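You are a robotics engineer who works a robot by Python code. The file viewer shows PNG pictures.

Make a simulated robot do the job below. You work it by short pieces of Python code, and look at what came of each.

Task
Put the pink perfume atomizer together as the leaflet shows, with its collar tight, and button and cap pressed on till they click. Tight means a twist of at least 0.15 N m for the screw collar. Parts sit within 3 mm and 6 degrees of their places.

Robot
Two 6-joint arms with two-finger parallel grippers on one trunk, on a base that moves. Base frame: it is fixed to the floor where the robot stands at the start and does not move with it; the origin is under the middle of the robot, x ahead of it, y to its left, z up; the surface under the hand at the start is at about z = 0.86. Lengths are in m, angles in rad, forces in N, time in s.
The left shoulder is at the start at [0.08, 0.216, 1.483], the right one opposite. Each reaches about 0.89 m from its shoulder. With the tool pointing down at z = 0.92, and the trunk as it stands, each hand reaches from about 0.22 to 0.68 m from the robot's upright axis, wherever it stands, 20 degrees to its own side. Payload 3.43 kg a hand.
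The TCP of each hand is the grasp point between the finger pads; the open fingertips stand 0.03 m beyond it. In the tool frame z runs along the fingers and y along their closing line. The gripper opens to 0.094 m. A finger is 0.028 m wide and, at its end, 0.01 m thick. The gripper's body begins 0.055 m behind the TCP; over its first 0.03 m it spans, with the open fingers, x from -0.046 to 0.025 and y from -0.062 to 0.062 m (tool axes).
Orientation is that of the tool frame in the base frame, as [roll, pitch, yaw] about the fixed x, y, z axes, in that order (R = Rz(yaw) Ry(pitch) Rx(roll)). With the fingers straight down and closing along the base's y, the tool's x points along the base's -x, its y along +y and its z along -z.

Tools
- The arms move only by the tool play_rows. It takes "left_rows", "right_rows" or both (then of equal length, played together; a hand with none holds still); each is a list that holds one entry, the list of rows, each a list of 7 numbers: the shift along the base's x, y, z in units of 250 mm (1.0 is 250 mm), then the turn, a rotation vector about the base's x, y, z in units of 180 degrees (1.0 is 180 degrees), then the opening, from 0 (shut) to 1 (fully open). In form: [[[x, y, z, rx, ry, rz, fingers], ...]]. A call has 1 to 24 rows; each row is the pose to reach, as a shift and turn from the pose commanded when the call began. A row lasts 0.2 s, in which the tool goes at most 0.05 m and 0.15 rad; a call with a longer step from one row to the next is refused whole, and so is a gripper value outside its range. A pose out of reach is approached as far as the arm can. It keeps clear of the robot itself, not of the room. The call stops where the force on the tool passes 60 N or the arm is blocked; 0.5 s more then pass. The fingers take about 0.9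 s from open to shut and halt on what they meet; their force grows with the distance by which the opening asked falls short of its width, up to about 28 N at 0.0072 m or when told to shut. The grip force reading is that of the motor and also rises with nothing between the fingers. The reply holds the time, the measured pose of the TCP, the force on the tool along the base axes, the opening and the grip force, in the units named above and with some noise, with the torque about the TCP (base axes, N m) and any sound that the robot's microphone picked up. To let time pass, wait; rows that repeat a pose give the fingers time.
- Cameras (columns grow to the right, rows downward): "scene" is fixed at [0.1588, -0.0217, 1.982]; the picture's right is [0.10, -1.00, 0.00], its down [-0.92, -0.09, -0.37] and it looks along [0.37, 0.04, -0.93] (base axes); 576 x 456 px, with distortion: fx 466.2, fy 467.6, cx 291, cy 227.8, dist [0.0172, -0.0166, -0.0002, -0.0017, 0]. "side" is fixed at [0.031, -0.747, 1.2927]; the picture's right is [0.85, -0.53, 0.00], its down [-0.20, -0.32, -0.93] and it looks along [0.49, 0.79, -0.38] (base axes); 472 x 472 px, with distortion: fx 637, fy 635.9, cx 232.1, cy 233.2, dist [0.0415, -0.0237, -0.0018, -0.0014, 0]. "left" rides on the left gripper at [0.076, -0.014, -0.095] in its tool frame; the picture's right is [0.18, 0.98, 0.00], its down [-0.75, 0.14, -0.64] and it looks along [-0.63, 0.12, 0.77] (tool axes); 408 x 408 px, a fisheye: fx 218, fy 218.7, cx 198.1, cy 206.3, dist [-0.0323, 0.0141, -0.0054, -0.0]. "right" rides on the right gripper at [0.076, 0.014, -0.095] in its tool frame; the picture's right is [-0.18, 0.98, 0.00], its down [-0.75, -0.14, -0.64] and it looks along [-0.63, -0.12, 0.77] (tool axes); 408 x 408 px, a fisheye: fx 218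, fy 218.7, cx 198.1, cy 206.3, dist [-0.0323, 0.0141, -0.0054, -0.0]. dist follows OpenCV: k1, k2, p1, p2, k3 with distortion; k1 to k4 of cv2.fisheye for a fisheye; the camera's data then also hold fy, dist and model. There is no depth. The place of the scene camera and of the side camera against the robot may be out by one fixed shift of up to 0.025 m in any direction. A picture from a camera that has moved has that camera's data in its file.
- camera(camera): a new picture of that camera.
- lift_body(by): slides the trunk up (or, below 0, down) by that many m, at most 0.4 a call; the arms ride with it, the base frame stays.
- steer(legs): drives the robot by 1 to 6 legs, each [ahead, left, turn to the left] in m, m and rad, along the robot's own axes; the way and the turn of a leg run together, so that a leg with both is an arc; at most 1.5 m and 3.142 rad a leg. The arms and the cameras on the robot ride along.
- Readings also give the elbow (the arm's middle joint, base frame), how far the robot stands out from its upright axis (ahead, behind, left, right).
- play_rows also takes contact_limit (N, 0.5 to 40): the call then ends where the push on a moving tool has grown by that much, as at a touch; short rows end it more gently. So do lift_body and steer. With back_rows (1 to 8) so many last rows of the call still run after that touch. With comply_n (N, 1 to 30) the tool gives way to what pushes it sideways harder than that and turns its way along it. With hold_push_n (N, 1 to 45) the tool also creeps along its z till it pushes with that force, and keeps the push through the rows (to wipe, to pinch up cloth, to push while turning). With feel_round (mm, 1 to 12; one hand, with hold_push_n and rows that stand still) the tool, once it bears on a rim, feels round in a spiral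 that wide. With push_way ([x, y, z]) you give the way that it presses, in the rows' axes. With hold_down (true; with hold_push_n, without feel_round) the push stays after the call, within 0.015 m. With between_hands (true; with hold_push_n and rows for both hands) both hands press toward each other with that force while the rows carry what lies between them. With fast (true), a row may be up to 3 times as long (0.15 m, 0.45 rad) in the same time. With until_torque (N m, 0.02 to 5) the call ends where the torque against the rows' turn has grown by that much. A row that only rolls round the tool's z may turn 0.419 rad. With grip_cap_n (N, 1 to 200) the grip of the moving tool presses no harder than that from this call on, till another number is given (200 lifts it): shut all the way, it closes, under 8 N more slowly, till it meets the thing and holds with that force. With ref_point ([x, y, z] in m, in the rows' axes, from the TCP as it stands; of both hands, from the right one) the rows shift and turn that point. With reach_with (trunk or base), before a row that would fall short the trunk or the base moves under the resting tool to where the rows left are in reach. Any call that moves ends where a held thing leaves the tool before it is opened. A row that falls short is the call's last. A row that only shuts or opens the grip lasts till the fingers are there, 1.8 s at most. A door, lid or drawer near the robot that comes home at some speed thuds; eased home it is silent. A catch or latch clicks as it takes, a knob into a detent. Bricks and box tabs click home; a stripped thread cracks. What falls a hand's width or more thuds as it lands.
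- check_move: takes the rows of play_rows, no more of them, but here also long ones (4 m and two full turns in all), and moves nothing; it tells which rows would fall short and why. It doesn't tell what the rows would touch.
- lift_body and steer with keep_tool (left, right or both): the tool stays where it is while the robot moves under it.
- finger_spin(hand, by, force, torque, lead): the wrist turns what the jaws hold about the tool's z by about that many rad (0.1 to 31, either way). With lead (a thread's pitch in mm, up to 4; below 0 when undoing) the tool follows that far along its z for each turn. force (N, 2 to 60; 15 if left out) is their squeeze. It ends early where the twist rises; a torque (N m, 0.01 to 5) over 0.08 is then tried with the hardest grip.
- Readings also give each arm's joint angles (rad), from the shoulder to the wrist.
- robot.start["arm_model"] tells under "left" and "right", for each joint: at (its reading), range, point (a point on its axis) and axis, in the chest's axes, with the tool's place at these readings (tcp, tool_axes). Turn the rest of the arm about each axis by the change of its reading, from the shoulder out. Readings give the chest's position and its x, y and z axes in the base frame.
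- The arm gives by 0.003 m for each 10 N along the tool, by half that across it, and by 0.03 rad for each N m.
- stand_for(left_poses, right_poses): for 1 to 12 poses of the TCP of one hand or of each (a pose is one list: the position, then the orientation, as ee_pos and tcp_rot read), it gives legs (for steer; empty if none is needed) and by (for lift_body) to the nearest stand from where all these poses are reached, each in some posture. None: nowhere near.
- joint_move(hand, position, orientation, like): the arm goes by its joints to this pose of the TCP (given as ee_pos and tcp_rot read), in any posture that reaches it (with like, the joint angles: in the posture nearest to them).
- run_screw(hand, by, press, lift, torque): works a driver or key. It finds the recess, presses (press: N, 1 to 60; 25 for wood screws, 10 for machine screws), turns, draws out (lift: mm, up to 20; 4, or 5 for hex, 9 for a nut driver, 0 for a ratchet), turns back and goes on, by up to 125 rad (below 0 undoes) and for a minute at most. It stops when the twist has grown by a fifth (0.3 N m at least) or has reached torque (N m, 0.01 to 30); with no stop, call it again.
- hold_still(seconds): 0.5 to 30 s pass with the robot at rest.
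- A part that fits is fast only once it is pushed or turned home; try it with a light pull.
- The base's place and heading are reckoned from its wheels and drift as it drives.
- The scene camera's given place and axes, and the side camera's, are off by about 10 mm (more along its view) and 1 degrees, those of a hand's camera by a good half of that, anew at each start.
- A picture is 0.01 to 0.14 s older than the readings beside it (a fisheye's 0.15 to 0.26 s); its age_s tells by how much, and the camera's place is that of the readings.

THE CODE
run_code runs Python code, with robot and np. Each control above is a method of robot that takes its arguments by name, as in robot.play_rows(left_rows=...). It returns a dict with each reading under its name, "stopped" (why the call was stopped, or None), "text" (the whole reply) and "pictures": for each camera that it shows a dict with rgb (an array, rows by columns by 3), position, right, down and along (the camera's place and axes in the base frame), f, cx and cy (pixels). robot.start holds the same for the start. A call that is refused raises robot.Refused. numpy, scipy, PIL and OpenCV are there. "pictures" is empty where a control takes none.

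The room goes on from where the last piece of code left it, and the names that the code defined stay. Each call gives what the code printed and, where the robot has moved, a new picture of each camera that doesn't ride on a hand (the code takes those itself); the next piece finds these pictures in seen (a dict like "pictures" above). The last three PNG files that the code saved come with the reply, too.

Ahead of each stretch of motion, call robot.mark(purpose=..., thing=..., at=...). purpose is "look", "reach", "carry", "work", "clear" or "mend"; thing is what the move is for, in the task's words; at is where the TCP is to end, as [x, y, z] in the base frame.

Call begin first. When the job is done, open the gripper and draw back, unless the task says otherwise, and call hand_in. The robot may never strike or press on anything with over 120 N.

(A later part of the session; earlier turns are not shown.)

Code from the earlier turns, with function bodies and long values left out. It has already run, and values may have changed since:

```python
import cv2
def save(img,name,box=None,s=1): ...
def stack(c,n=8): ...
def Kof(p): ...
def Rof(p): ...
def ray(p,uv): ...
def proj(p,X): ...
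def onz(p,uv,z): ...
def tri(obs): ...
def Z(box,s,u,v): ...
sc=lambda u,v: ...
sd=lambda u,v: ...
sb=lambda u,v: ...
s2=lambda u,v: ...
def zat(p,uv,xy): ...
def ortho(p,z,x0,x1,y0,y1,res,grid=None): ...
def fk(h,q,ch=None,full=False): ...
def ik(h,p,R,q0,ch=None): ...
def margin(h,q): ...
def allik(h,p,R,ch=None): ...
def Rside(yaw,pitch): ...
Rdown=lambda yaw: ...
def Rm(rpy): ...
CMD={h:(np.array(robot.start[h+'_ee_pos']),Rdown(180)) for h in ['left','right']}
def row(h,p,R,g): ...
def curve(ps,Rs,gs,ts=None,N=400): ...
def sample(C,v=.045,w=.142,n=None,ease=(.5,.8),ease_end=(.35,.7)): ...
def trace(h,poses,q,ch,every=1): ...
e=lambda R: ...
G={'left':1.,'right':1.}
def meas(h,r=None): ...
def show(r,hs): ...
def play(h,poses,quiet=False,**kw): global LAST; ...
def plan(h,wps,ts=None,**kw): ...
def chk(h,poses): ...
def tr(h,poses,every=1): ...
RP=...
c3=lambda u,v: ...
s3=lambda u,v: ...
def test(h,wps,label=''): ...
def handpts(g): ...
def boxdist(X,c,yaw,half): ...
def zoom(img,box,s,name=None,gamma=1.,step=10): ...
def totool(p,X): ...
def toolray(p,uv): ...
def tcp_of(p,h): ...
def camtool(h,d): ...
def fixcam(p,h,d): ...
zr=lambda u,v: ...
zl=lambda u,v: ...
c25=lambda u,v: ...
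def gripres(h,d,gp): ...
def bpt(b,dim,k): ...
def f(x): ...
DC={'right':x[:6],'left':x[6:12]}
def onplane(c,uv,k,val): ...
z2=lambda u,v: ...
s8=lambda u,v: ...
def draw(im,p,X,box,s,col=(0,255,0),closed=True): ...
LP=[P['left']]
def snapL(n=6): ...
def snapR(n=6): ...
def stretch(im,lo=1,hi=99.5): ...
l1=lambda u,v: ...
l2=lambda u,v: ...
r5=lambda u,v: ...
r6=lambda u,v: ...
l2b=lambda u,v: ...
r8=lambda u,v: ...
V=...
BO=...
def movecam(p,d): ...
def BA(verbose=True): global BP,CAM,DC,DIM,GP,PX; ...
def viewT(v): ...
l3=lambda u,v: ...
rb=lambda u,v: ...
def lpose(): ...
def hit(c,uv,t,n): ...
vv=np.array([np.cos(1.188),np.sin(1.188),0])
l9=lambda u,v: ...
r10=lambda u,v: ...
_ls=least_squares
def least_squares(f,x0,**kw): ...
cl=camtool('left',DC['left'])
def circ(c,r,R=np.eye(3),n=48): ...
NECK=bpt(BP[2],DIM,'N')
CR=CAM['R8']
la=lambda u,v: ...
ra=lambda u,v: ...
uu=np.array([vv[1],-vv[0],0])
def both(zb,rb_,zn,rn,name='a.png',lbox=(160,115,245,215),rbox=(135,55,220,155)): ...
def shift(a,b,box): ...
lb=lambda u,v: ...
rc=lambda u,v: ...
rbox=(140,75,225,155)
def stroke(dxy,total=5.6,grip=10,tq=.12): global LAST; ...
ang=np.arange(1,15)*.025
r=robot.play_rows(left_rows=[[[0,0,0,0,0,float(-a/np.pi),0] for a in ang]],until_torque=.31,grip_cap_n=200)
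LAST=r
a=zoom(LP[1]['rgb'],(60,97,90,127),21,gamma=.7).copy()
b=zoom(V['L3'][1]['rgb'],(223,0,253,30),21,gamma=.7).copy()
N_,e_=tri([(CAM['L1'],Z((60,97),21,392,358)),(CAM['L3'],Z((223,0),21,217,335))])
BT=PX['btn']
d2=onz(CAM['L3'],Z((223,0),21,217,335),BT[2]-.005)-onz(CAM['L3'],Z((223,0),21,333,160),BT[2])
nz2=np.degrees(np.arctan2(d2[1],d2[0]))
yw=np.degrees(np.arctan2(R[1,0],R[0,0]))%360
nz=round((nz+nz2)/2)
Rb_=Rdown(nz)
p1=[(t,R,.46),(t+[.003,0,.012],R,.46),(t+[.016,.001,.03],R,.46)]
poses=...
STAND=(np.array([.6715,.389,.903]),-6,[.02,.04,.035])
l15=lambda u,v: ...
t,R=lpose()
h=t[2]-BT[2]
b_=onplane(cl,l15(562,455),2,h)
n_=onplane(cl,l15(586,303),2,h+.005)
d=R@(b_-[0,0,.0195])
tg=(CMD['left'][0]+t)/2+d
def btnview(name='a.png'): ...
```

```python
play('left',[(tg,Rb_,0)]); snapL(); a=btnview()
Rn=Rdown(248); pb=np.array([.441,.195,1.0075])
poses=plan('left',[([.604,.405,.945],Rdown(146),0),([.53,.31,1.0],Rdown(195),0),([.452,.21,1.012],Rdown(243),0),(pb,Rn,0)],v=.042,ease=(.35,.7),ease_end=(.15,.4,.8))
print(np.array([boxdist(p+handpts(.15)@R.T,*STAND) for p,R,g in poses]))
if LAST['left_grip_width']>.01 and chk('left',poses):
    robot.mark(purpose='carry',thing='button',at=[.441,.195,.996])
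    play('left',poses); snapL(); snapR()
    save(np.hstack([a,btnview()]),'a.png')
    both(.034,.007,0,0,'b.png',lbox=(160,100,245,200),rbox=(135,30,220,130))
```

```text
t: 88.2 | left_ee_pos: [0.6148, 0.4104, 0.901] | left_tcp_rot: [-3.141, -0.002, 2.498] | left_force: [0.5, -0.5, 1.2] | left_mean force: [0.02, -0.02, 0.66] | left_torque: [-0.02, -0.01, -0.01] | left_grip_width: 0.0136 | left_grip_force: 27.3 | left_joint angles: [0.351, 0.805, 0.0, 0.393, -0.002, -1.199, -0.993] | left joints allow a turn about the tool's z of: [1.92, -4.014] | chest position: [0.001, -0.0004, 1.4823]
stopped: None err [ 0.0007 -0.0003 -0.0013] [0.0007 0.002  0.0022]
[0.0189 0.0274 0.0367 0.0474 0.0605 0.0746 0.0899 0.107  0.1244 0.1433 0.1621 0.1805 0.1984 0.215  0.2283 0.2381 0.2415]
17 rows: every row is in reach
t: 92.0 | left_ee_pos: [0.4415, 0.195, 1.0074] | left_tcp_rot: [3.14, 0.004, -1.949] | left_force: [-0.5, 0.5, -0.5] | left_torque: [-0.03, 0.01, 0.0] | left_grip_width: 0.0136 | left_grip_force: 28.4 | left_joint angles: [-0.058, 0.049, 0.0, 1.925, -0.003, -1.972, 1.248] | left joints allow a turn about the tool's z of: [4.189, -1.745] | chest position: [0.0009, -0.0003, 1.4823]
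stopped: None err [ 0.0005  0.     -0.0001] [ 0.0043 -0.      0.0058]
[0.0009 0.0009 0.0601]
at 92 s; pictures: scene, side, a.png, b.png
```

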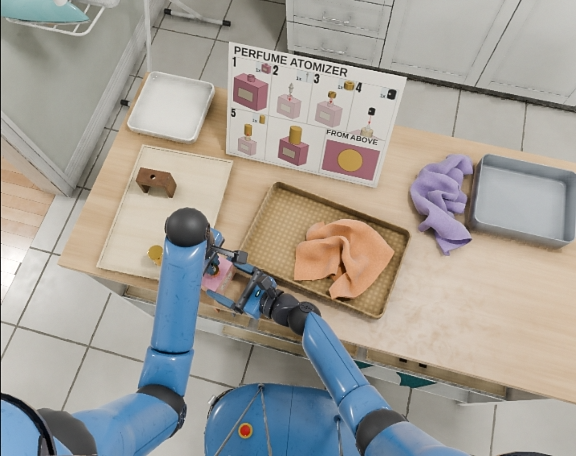

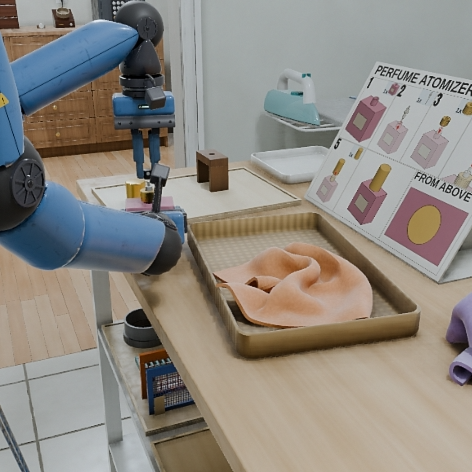

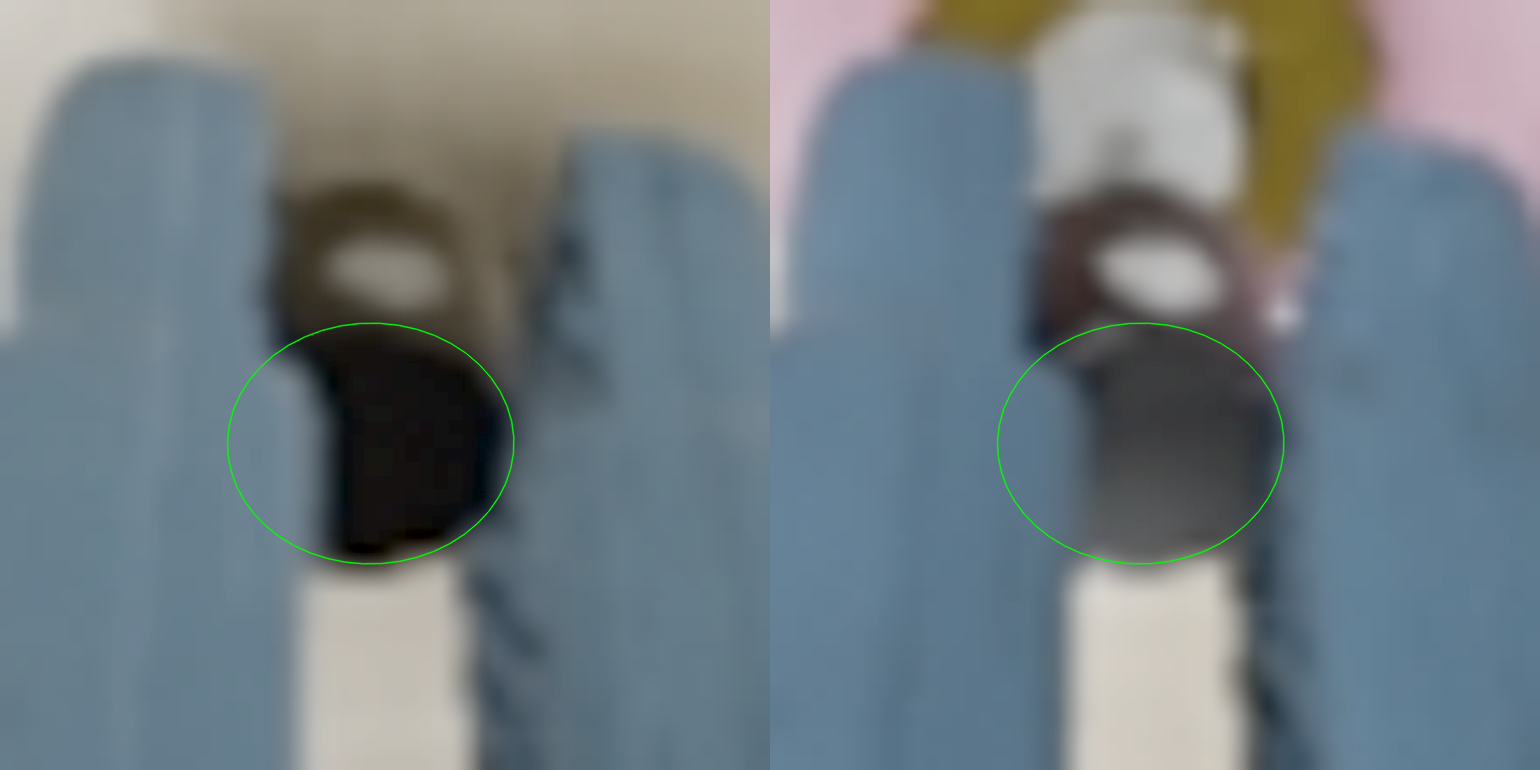

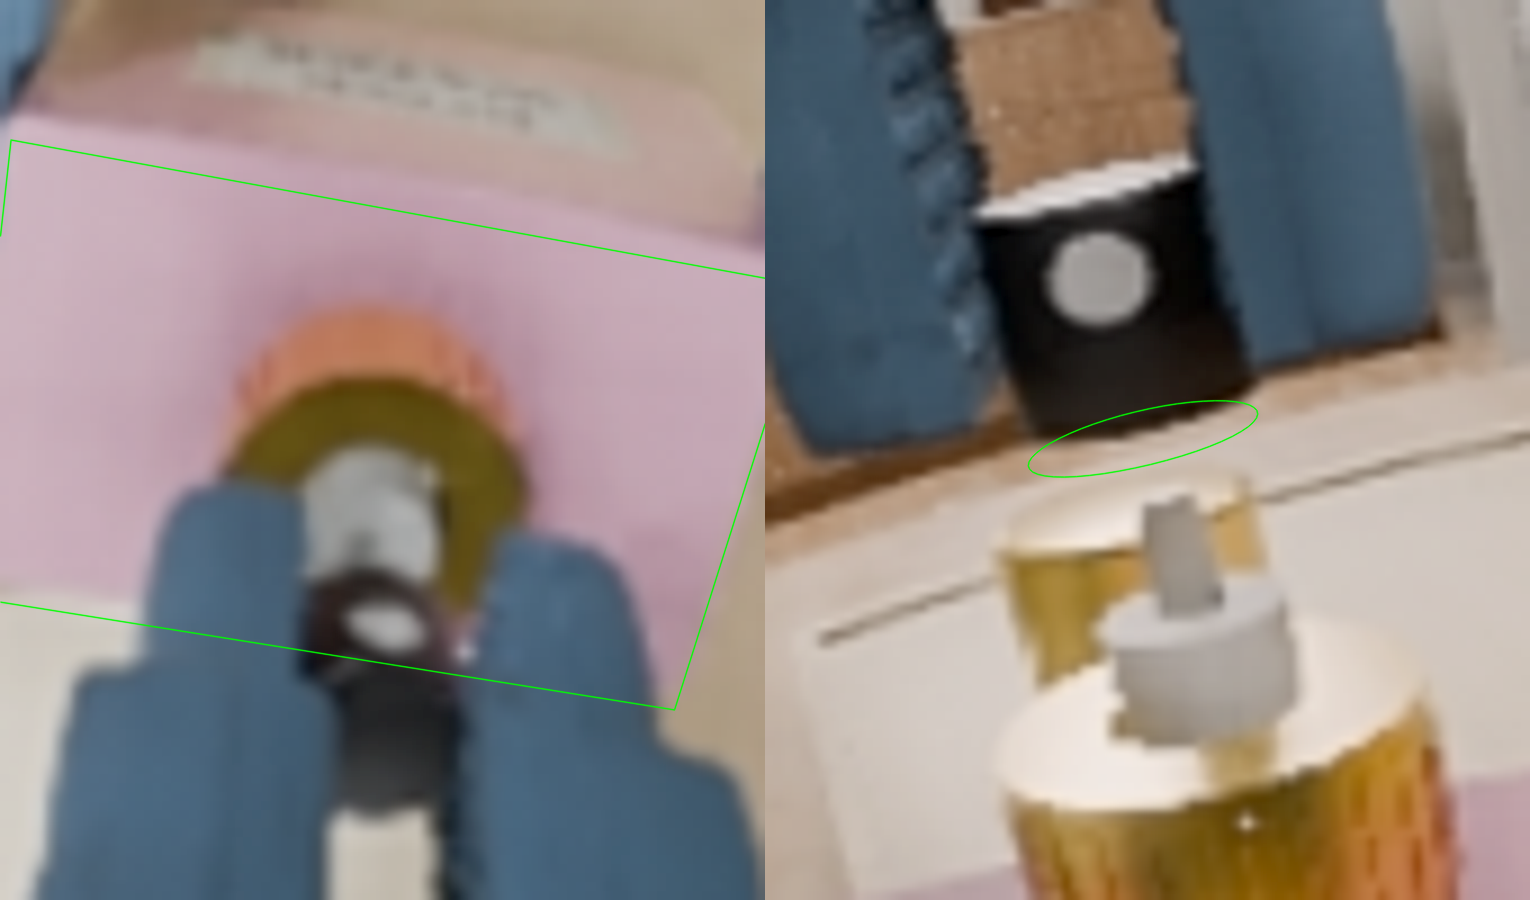

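```python
zoom(LP[-1]['rgb'],(140,100,270,200),11,'a.png',1.)
zoom(RP[-1]['rgb'],(130,35,230,155),10,'b.png',.8)
```

```text
at 92 s; pictures: a.png, b.png
```

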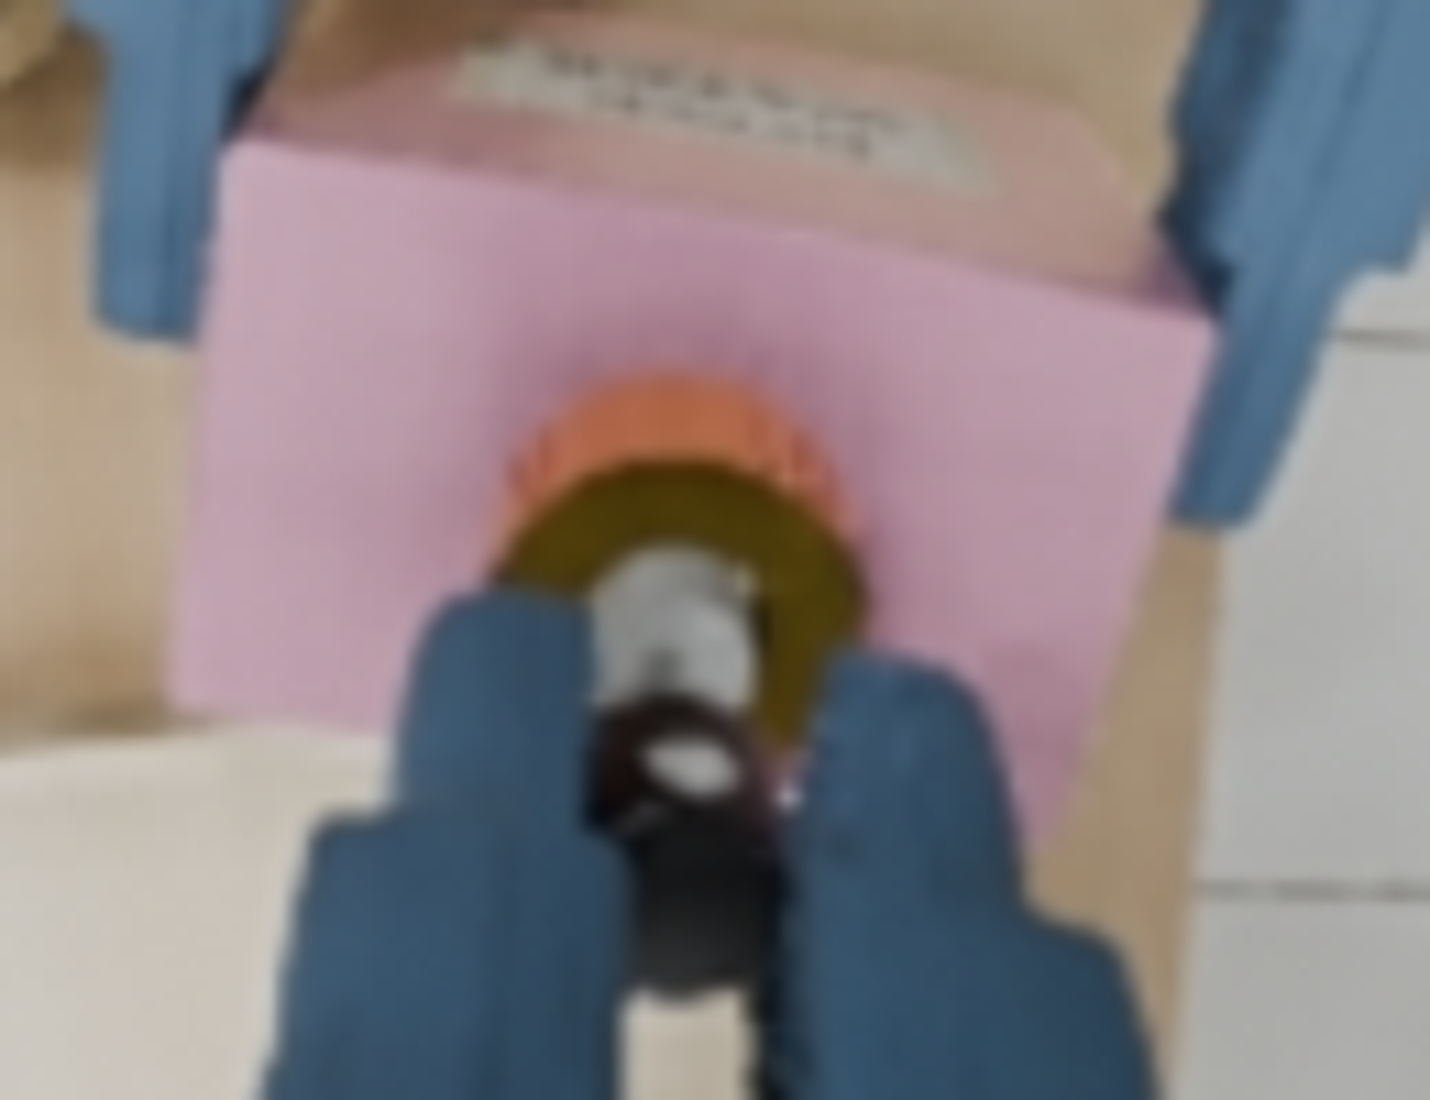

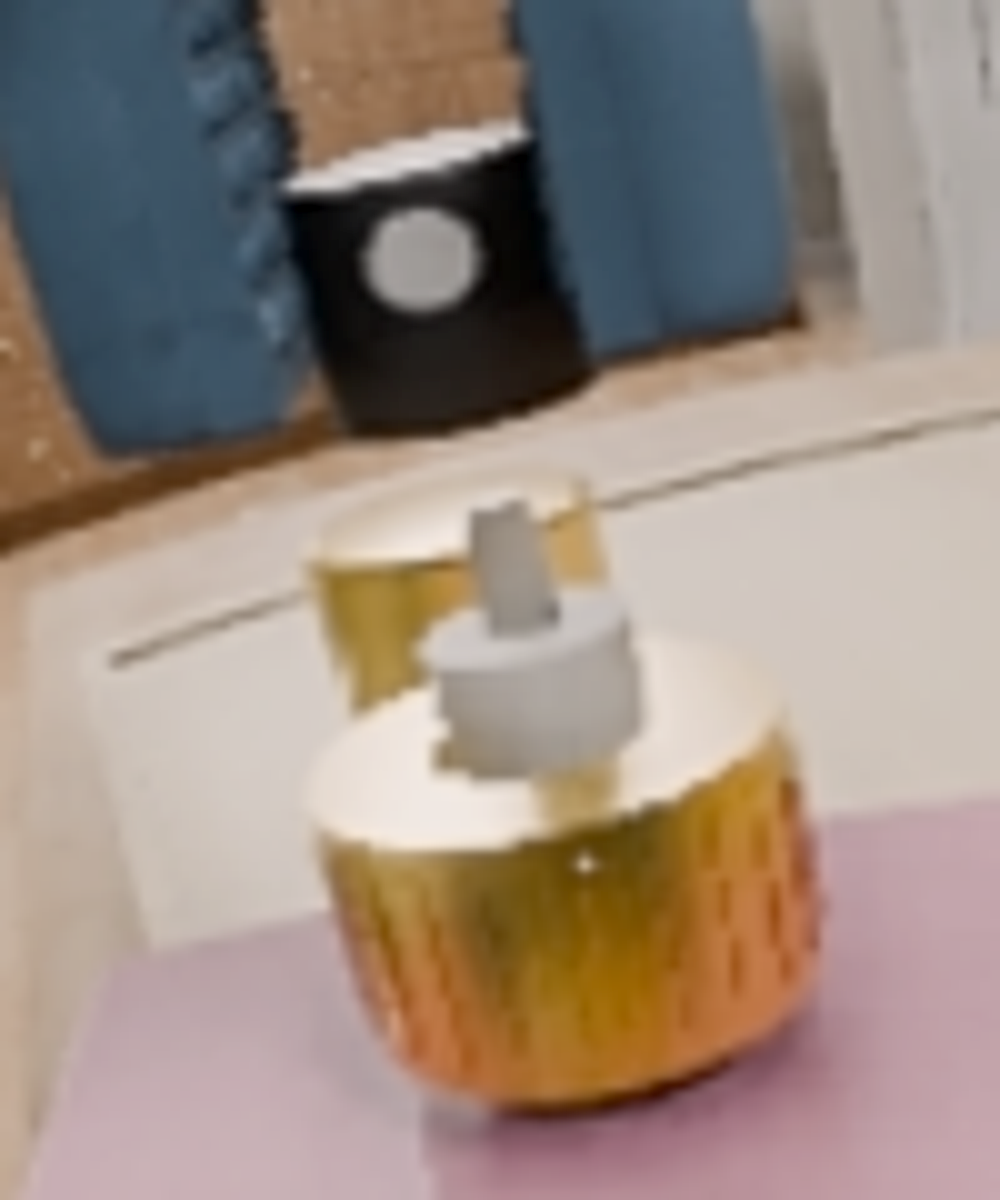

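```python
l11=lambda u,v:Z((140,100),11,u,v); rr=lambda u,v:Z((130,35),10,u,v); l14=lambda u,v:Z((175,150),14,u,v)
CL0=fixcam(LP[-1],'left',DC['left']); T0=CL0['T'][0]
def cdist(c,cen,r,uvs):
    q=proj(c,circ(cen,r,n=180)).astype(np.float32)
    out=[]
    for uv in uvs:
        d=q-np.array(uv); i=np.argmin((d**2).sum(1)); Q=proj(c,circ(cen,r,n=180)[[i-1,i,(i+1)%180]]); tt=Q[2]-Q[0]; tt/=np.linalg.norm(tt); dd=Q[1]-uv
        out.append(dd[0]*tt[1]-dd[1]*tt[0])
    return np.array(out)
def f(x):
    c=movecam(CL0,x[:6]); cr=movecam(CR,x[20:26]); B=NECK+x[6:9]; rb_,hb,hn,rn,an,zc,rc_=x[9:16]; sx=x[16:18]; zs,zh=x[18:20]
    nzl=B+[rn*np.cos(an),rn*np.sin(an),-hn]
    res=[x[:3]/.002,x[3:6]/.006,x[20:23]/.0005,x[23:26]/.003,sx/.0004,[(rb_-.007)/.0002,(rn-rb_-.0002)/.0004]]
    px=[(proj(c,np.array([bpt(BP[2],DIM,k) for k in('FR','FL','BR')]))-[l11(225,136),l11(1224,322),l11(166,708)]).ravel(),
        (proj(cr,np.array([bpt(BP[2],DIM,k) for k in BO[3][2]]))-list(BO[3][2].values())).ravel(),
        proj(c,nzl)[0]-l11(689,765),proj(cr,nzl)[0]-rr(421,260),proj(cr,B)[0]-rr(408,160),
        cdist(c,B,rb_,[l11(682,999),l14(400,335)]),cdist(c,B-[0,0,hb],rb_,[l11(670,694),l11(620,708),l11(725,712)]),
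        cdist(cr,B-[0,0,hb],rb_,[rr(370,436),rr(430,434),rr(500,421),rr(560,398),rr(594,376)]),
        cdist(c,NECK+[0,0,zc],rc_,[l11(680,457),l11(590,478),l11(520,535),l11(780,484),l11(840,540),l11(866,610)]),
        cdist(cr,NECK+[0,0,zc],rc_,[rr(303,800),rr(350,840),rr(450,850),rr(650,803),rr(740,755),rr(400,695),rr(690,637)]),
        proj(cr,NECK+[*sx,zs])[0]-rr(498,505),proj(cr,NECK+[*sx,zh])[0]-rr(523,631)]
    return np.concatenate(res+[np.concatenate(px)/.35])
x0=np.r_[np.zeros(6),0,0,.041,.007,.0145,.005,.0072,np.radians(248),.0065,.0138,0,0,.0223,.0138,np.zeros(6)]
s=_ls(f,x0,x_scale=.001,diff_step=None); x=s.x; sd_=np.sqrt(np.diag(np.linalg.inv(s.jac.T@s.jac)))
print(x[:6],'btn',x[6:9],sd_[6:9],'u,v',x[6:9]@uu,x[6:9]@vv,'\n',x[9:16],np.degrees(x[13]),np.degrees(sd_[13]),x[16:20],x[20:]); print(s.fun.round(1))
XB=x.copy()
```

```text
[ 0.0004  0.0013 -0.0017  0.0025  0.0019  0.001 ] btn [0.0012 0.0015 0.0419] [0.0002 0.0003 0.0002] u,v 0.0006015113431907353 0.0018280112301180638 
 [0.0068 0.0164 0.0043 0.0077 4.3384 0.0071 0.0139] 248.5709142788745 1.558551098530702 [ 0.0005 -0.0001  0.0215  0.0136] [ 0.0003  0.0002 -0.     -0.0009  0.0023  0.0004]
[ 0.2  0.7 -0.9  0.4  0.3  0.2  0.6  0.5 -0.  -0.3  0.8  0.1  1.3 -0.4 -1.   1.7  1.3  1.6 -0.9  0.9  0.3  0.5 -0.  -0.2  0.2 -0.2  0.7  2.7 -1.9
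  0.3 -0.7 -1.1  0.1 -0.1  1.2  0.   0.2  1.3  0.4  0.5  1.5  1.2 -1.3  2.1 -1.5 -2.5 -1.7  2.8 -4.  -5.7 -1.   6.3 -0.3 -0.9 -1.1 -0.3 -0.5 -0.4
  1.   0.8  1.   0.1 -0.1  0.4  0.7 -1.1  0.3  0.5 -0.1]
at 92 s; pictures: none, as the robot has not moved
```

```python
_cd=cdist
def cdist(c,cen,r,uvs):
    if len(uvs) not in(5,3): return _cd(c,cen,r,uvs)
    C=circ(cen,r,n=180); q=proj(c,C); near=(C-cen)@vv<.1*r; out=[]
    for uv in uvs:
        d=((q-np.array(uv))**2).sum(1)+1e6*~near; i=np.argmin(d); tt=q[(i+1)%180]-q[i-1]; tt/=np.linalg.norm(tt); dd=q[i]-uv; out.append(dd[0]*tt[1]-dd[1]*tt[0])
    return np.array(out)
s=_ls(f,x0,x_scale=.001); x=s.x
print(x[:6],'btn',x[6:9],'\n',x[9:16],np.degrees(x[13]),x[16:20]); print(s.fun.round(1))
off=np.r_[x[6:8]-x[16:18],0]; print('u,v',off@uu,off@vv,'gap',x[8]-x[10]-x[18]); XB=x.copy()
```

```text
[ 0.      0.0011 -0.0025  0.0053 -0.0005  0.0006] btn [0.0008 0.0006 0.0423] 
 [0.0069 0.0142 0.0046 0.0073 4.35   0.0071 0.0139] 249.23424346820917 [ 0.0005 -0.0001  0.0215  0.0136]
[ 0.   0.5 -1.3  0.9 -0.1  0.1  0.5  0.4  0.2 -0.5  0.7  0.1  1.3 -0.4 -0.6  0.5  0.9  1.3 -0.4  0.7 -0.   0.4  0.1 -0.3  0.1 -0.1  0.6  2.7 -1.9
  0.3 -0.7 -1.1 -0.1 -0.2  1.1 -0.1  0.1  0.4  0.1  0.1  0.4  0.1 -0.4  0.   0.3 -0.7 -0.6 -0.7  0.   0.7  0.1  0.2 -0.2 -0.9 -1.3 -0.2 -0.4 -0.4
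  0.9  0.8  1.   0.  -0.1  0.4  0.6 -1.1  0.3  0.5 -0.1]
u,v 3.384417205958014e-05 0.0008019281707930957 gap 0.006552370127628854
at 92 s; pictures: none, as the robot has not moved
```

```python
LREF=LP[-1]; RREF=RP[-1]; CLREF=movecam(CL0,XB[:6]); CRB=movecam(CR,XB[20:26]); TREF=lpose()[0]
def nozzle(p):
    g=cv2.cvtColor(p['rgb'],cv2.COLOR_RGB2GRAY); g0=cv2.cvtColor(RREF['rgb'],cv2.COLOR_RGB2GRAY)
    up=lambda a:cv2.resize(a,None,fx=8,fy=8,interpolation=cv2.INTER_CUBIC)
    m=cv2.matchTemplate(up(g[40:115,150:205]),up(g0[55:70,164:180]),cv2.TM_CCOEFF_NORMED); _,sc_,_,loc=cv2.minMaxLoc(m)
    return np.array(rr(421,260))+[150+loc[0]/8-164,40+loc[1]/8-55],sc_
def btnpos():
    c0=movecam(fixcam(LP[-1],'left',DC['left']),XB[:6])
    # align the bottle's top face with the reference picture
    ab=np.array([[a,b] for a in np.arange(-.029,.0,.0008) for b in np.r_[np.arange(-.043,-.02,.0008),np.arange(.02,.043,.0008)]])
    X=NECK-[0,0,.0146]+ab[:,:1]*vv+ab[:,1:]*uu
    from scipy.ndimage import map_coordinates
    def samp(p,c):
        uv=proj(c,X); im=p['rgb'].astype(float); v=map_coordinates(im[...,0],[uv[:,1],uv[:,0]],order=1); return (v-v.mean())/v.std()
    ref=samp(LREF,CLREF)
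    s=min((_ls(lambda d:samp(LP[-1],movecam(c0,np.r_[d*.001,0,0,0,0]))-ref,d0,diff_step=.05) for d0 in([.5,.5],[1,2],[-1,-2])),key=lambda s:s.cost)
    c=movecam(c0,np.r_[s.x*.001,0,0,0,0]); uv,sc_=nozzle(RP[-1])
    N1,e1=tri([(c,l11(689,765)),(CRB,uv)]); N0,_=tri([(CLREF,l11(689,765)),(CRB,rr(421,260))])
    d=N1-N0+XB[6:9]-np.r_[XB[16:18],XB[10]+XB[18]]; print('button vs stem u %.4f v %.4f gap %.4f'%(d@uu,d@vv,d[2]),s.x,e1,sc_)
    print('if on axis, gap',hit(CRB,uv,NECK-.0073*vv,vv)[2]-NECK[2]+XB[11]-XB[10]-XB[18])
    return d
c1=CMD['left'][0]-.0008*vv
play('left',[(c1-[0,0,z],Rn,0) for z in(.002,.004,.005)]); snapL(); snapR(); d=btnpos()
if np.linalg.norm(d[:2])<.0012:
    c1=c1-np.r_[d[:2],0]*.8
    r=play('left',[(c1-[0,0,z],Rn,0) for z in np.arange(.006,.0165,.0015)],contact_limit=4); snapL(); snapR(); d=btnpos()
    if r['stopped']: CMD['left']=(np.r_[c1[:2],lpose()[0][2]],Rn)
both(.0335,.007,0,0,'b.png',lbox=(160,100,245,200),rbox=(135,40,220,140))
```

```text
t: 92.8 | left_ee_pos: [0.4414, 0.1946, 1.0023] | left_tcp_rot: [3.14, 0.004, -1.951] | left_force: [-0.8, -0.2, 0.2] | left_torque: [0.01, -0.03, 0.0] | left_grip_width: 0.0136 | left_grip_force: 27.9 | left_joint angles: [-0.063, 0.044, 0.0, 1.913, -0.003, -1.957, 1.251] | left joints allow a turn about the tool's z of: [4.189, -1.745] | chest position: [0.001, -0.0003, 1.4823]
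stopped: None err [ 0.0007  0.0003 -0.0002] [ 0.0043 -0.      0.0038]
button vs stem u -0.0003 v -0.0015 gap 0.0021 [-0.8788  0.5175] [0.0002 0.0002] 0.9953269362449646
if on axis, gap 0.0018009611450210475
[ 0.0009 -0.0001  0.0545]
at 93 s; pictures: scene, side, b.png
```

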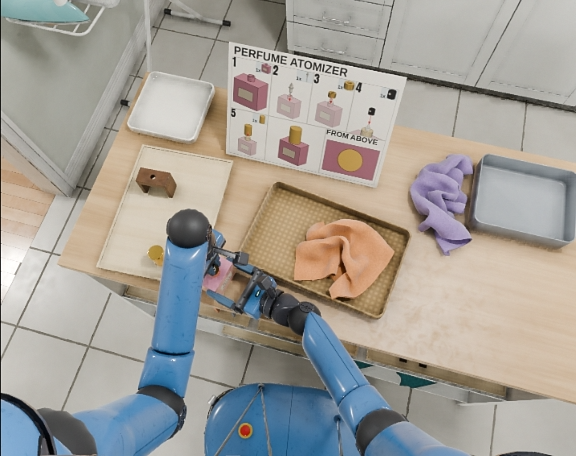

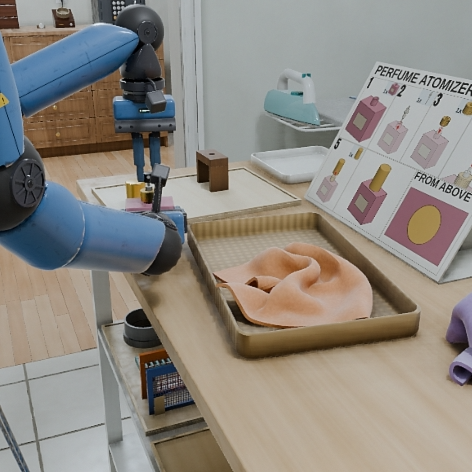

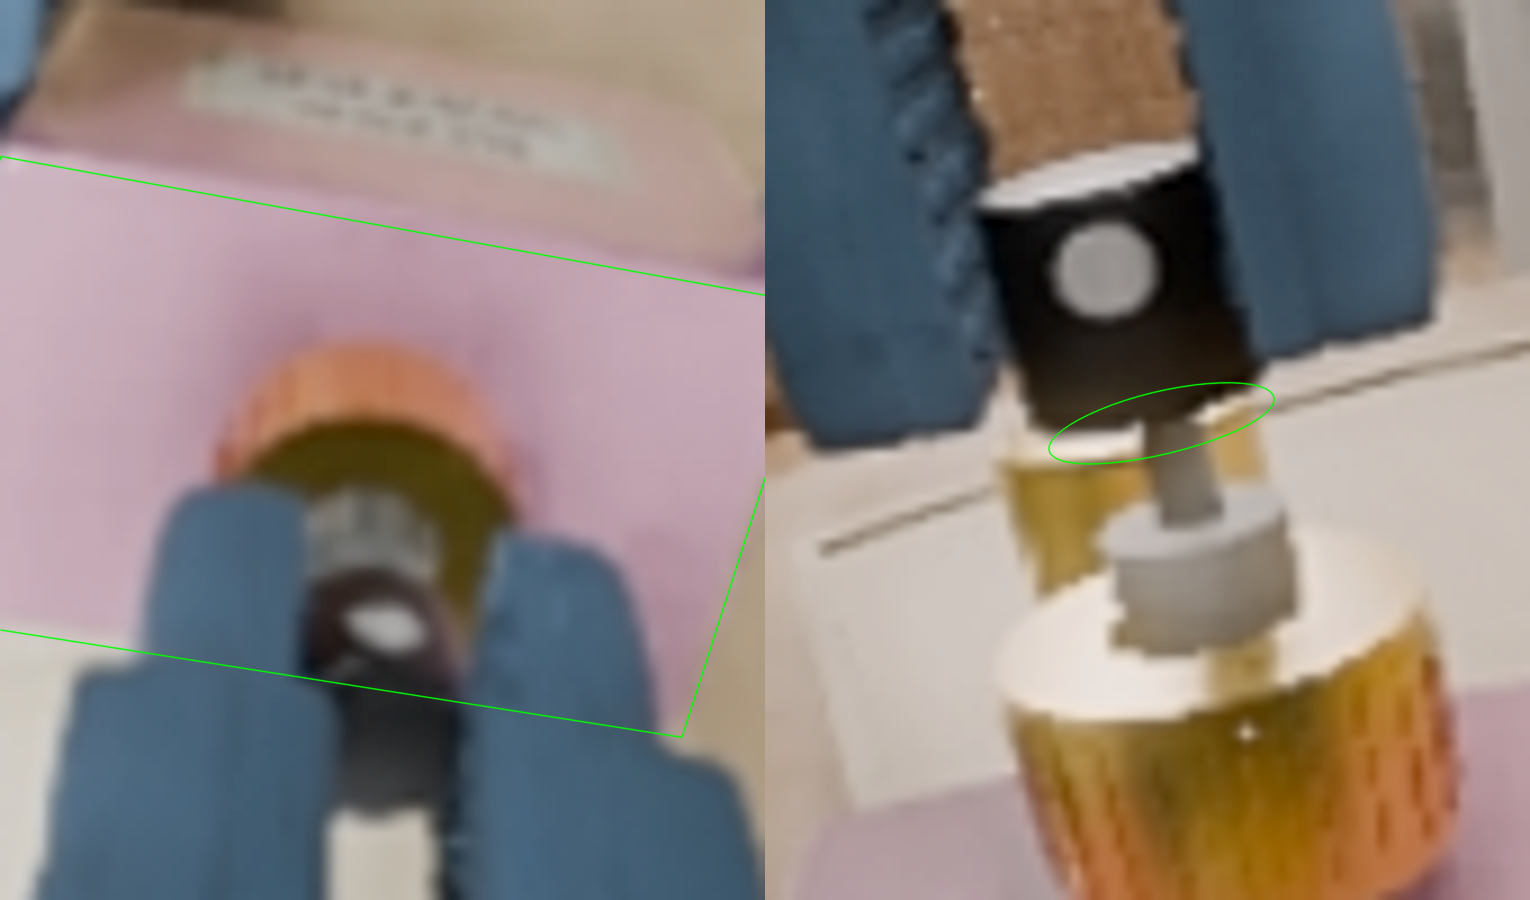

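```python
c1=CMD['left'][0]+.0011*vv+.0004*uu
r=play('left',[(c1-[0,0,z],Rn,0) for z in (.0002,.001,.0025,.004,.0055,.007,.0085,.01,.011)],contact_limit=4); snapL(); snapR(); d=btnpos()
if r['stopped']: CMD['left']=(np.r_[c1[:2],lpose()[0][2]],Rn)
both(.0335,.007,0,0,'b.png',lbox=(160,100,245,200),rbox=(135,40,220,140))
```

```text
t: 94.7 | left_ee_pos: [0.4417, 0.1938, 0.9973] | left_tcp_rot: [3.139, 0.002, -1.951] | left_force: [-2.6, -1.3, 1.5] | left_torque: [0.0, 0.01, 0.0] | left_grip_width: 0.0136 | left_grip_force: 28.0 | left_joint angles: [-0.059, 0.044, 0.0, 1.897, -0.002, -1.941, 1.25] | left joints allow a turn about the tool's z of: [4.189, -1.745] | chest position: [0.0008, -0.0004, 1.4823] | stopped in row 7 (left hand): the force on the tool changed by as much as was asked; the commanded pose now lies on the row's line, as far along as the tool got
stopped: stopped in row 7 (left hand): the force on the tool changed by as much as was asked; the commanded pose now lies on the row's line, as far along as the tool got err [ 0.0002 -0.0013  0.0058] [0.0028 0.0017 0.0038]
button vs stem u 0.0006 v -0.0002 gap -0.0039 [-0.6866 -0.8814] [0.0002 0.0002] 0.9907037019729614
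if on axis, gap -0.003959621663042971
[0.0015 0.     0.0501]
at 95 s; pictures: scene, side, b.png
```

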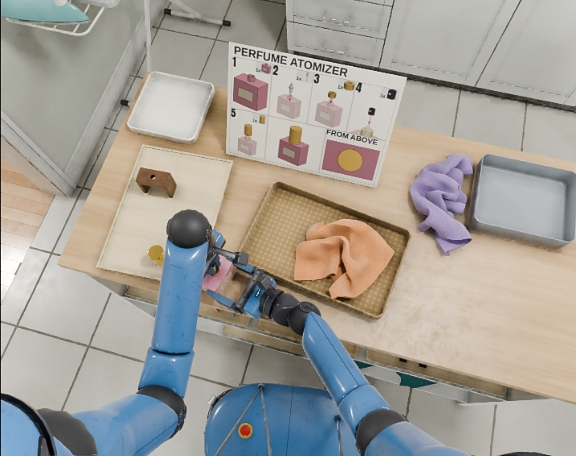

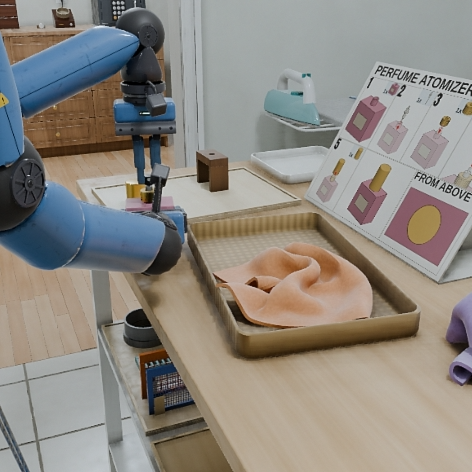

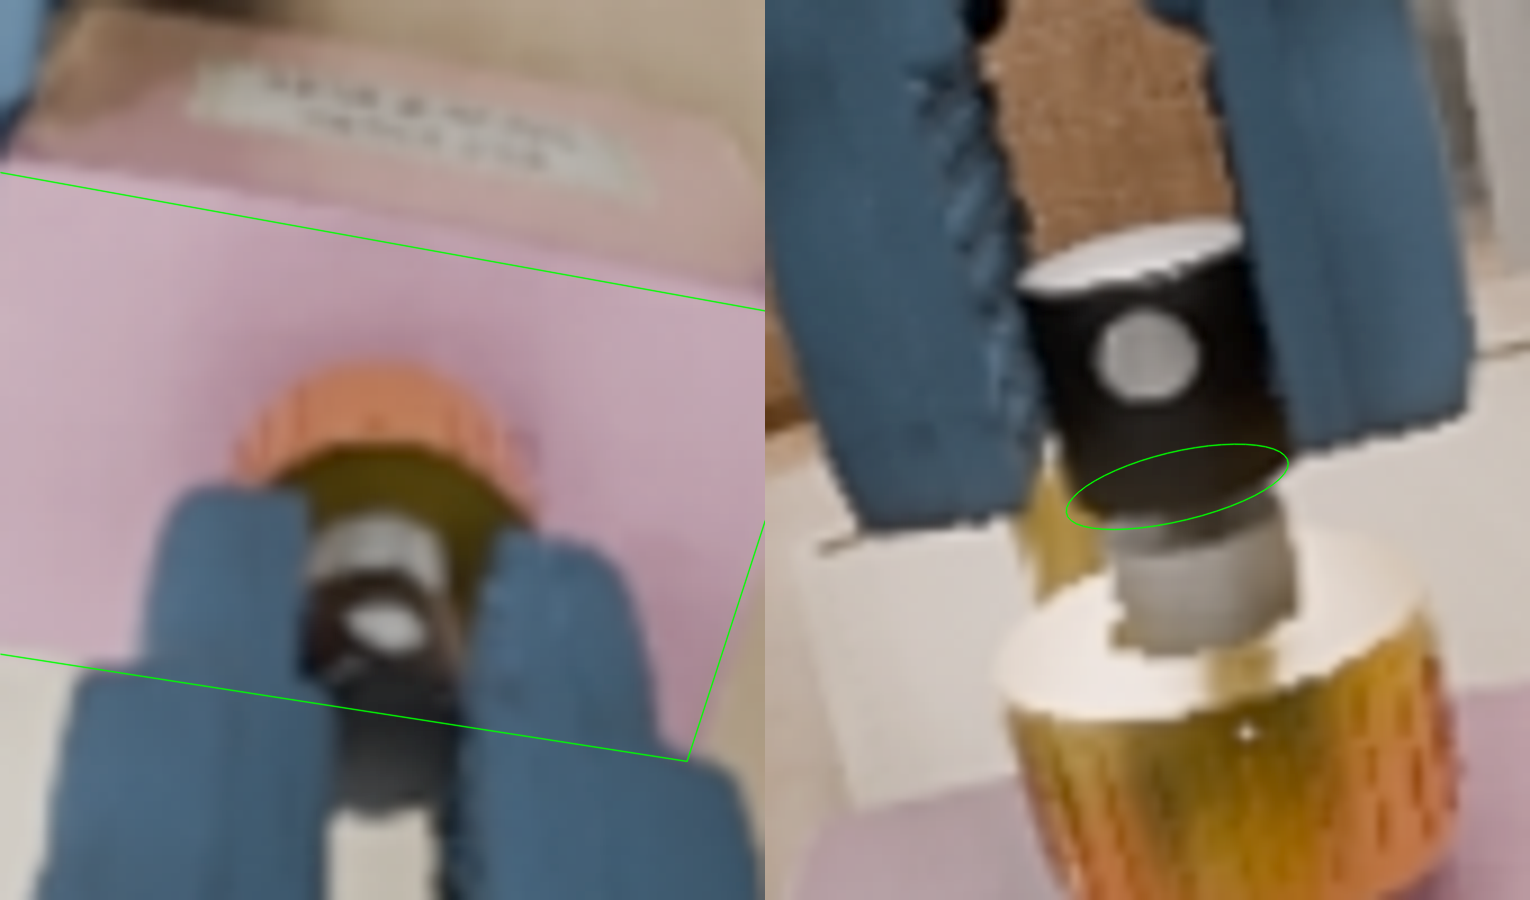

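```python
c1=CMD['left'][0]+[-.0004,-.0002,0]
robot.mark(purpose='work',thing='button',at=list(c1-[0,0,.003]))
r=play('left',[(c1-[0,0,z],Rn,0) for z in np.arange(.0012,.0097,.0012)],contact_limit=20); snapL(); snapR(); d=btnpos()
if r['stopped']: CMD['left']=(np.r_[c1[:2],lpose()[0][2]],Rn)
both(.0335,.007,0,0,'b.png',lbox=(160,100,245,200),rbox=(135,40,220,140))
```

```text
t: 96.6 | left_ee_pos: [0.4407, 0.1932, 0.9952] | left_tcp_rot: [-3.136, 0.008, -1.949] | left_force: [-2.2, 2.2, 19.0] | left_torque: [0.03, 0.03, 0.02] | left_grip_width: 0.0137 | left_grip_force: 27.7 | left_joint angles: [-0.061, 0.038, 0.0, 1.895, -0.005, -1.929, 1.251] | left joints allow a turn about the tool's z of: [4.189, -1.745] | chest position: [-0.001, -0.0009, 1.483] | heard: snap
stopped: None err [-0.0004 -0.0017  0.008 ] [ 0.0053 -0.0082  0.0057]
button vs stem u 0.0004 v -0.0011 gap -0.0050 [ 0.9837 -0.7043] [0.0002 0.0002] 0.990952730178833
if on axis, gap -0.005209895786231766
[-0.     -0.0006  0.0482]
at 97 s; pictures: scene, side, b.png
```

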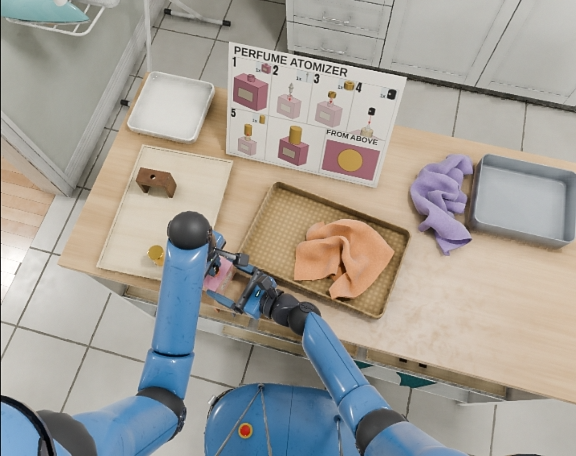

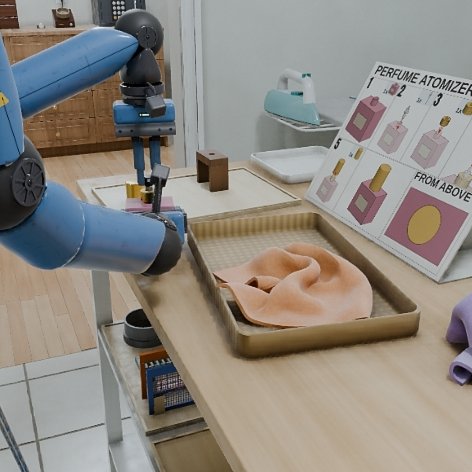

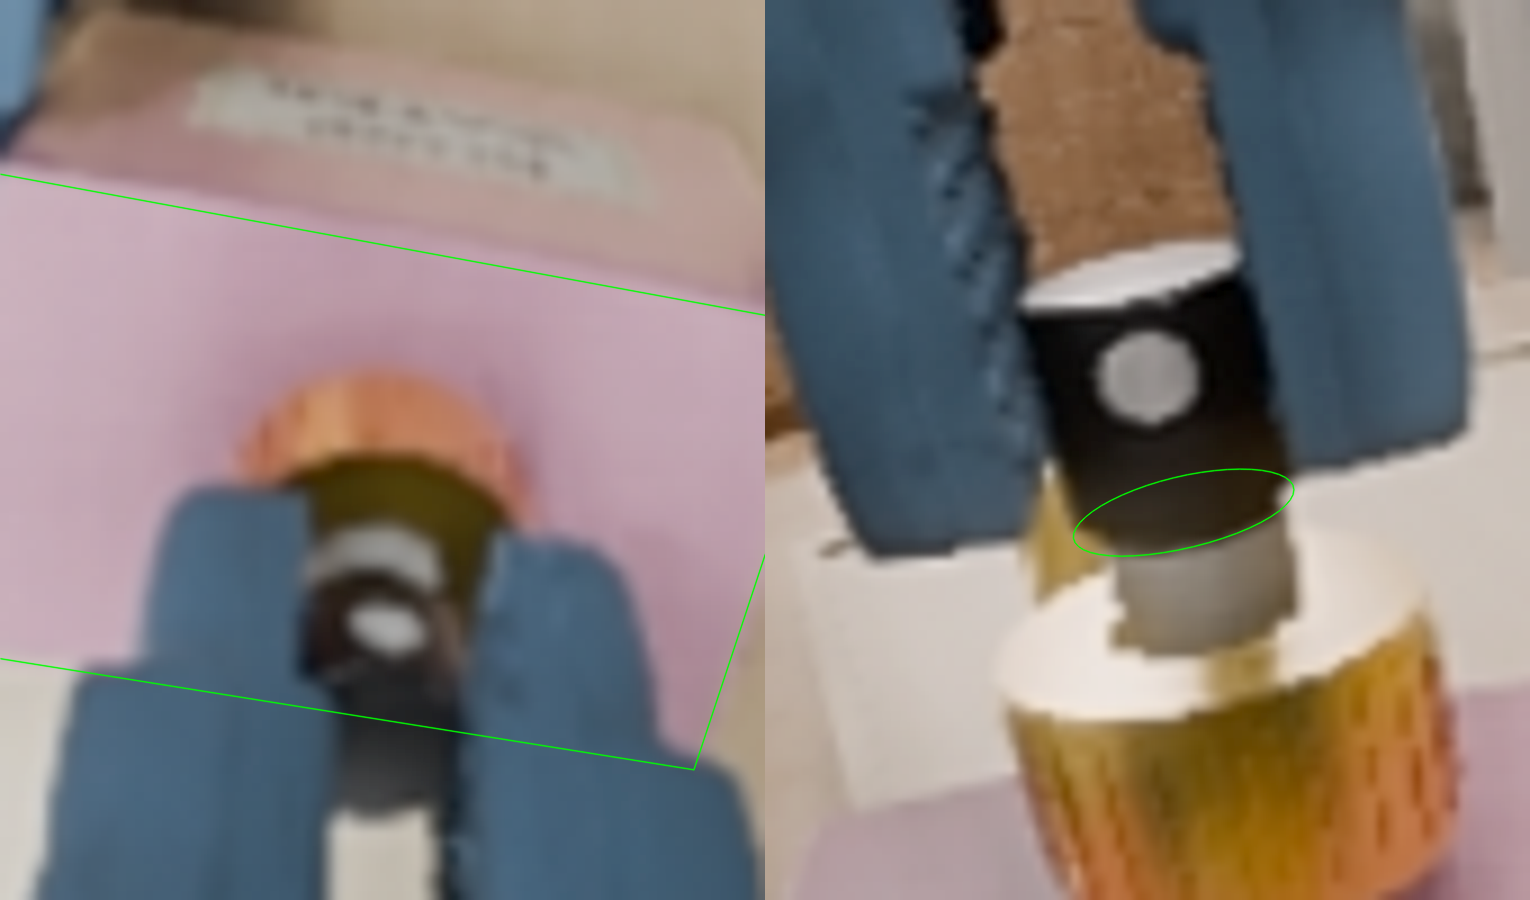

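```python
c1=CMD['left'][0]; print(c1)
r=play('left',[(c1+[0,0,z],Rn,0) for z in (.004,.0075,.0095)]); show(r,['right']); snapL(); snapR(); d=btnpos()
both(.0335,.007,0,0,'b.png',lbox=(160,100,245,200),rbox=(135,40,220,140))
```

```text
[0.4411 0.1949 0.9872]
t: 97.4 | left_ee_pos: [0.4409, 0.1937, 0.9954] | left_tcp_rot: [-3.14, 0.004, -1.949] | left_force: [0.4, -0.2, -1.8] | left_torque: [0.01, -0.11, -0.01] | left_grip_width: 0.0136 | left_grip_force: 27.8 | left_joint angles: [-0.059, 0.038, 0.0, 1.901, -0.003, -1.934, 1.25] | left joints allow a turn about the tool's z of: [4.189, -1.745] | chest position: [-0.0001, 0.0009, 1.4825]
stopped: None err [-0.0002 -0.0012 -0.0013] [ 0.0031 -0.003   0.0058]
t: 97.4 | right_ee_pos: [0.4276, 0.1611, 0.9146] | right_tcp_rot: [3.136, -1.397, 1.186] | right_force: [-1.2, -0.4, -2.9] | right_torque: [-0.06, 0.02, 0.03] | right_grip_width: 0.0797 | right_grip_force: 28.2 | right_joint angles: [-0.614, 0.07, 0.0, 1.047, 1.946, -0.604, 1.014] | left joints allow a turn about the tool's z of: [4.189, -1.745] | chest position: [-0.0001, 0.0009, 1.4825]
button vs stem u 0.0004 v -0.0008 gap -0.0049 [ 0.318  -0.0299] [0.0003 0.0003] 0.9924792051315308
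if on axis, gap -0.005126466914640804
[ 0.0005 -0.0007  0.0487]
at 97 s; pictures: scene, side, b.png
```

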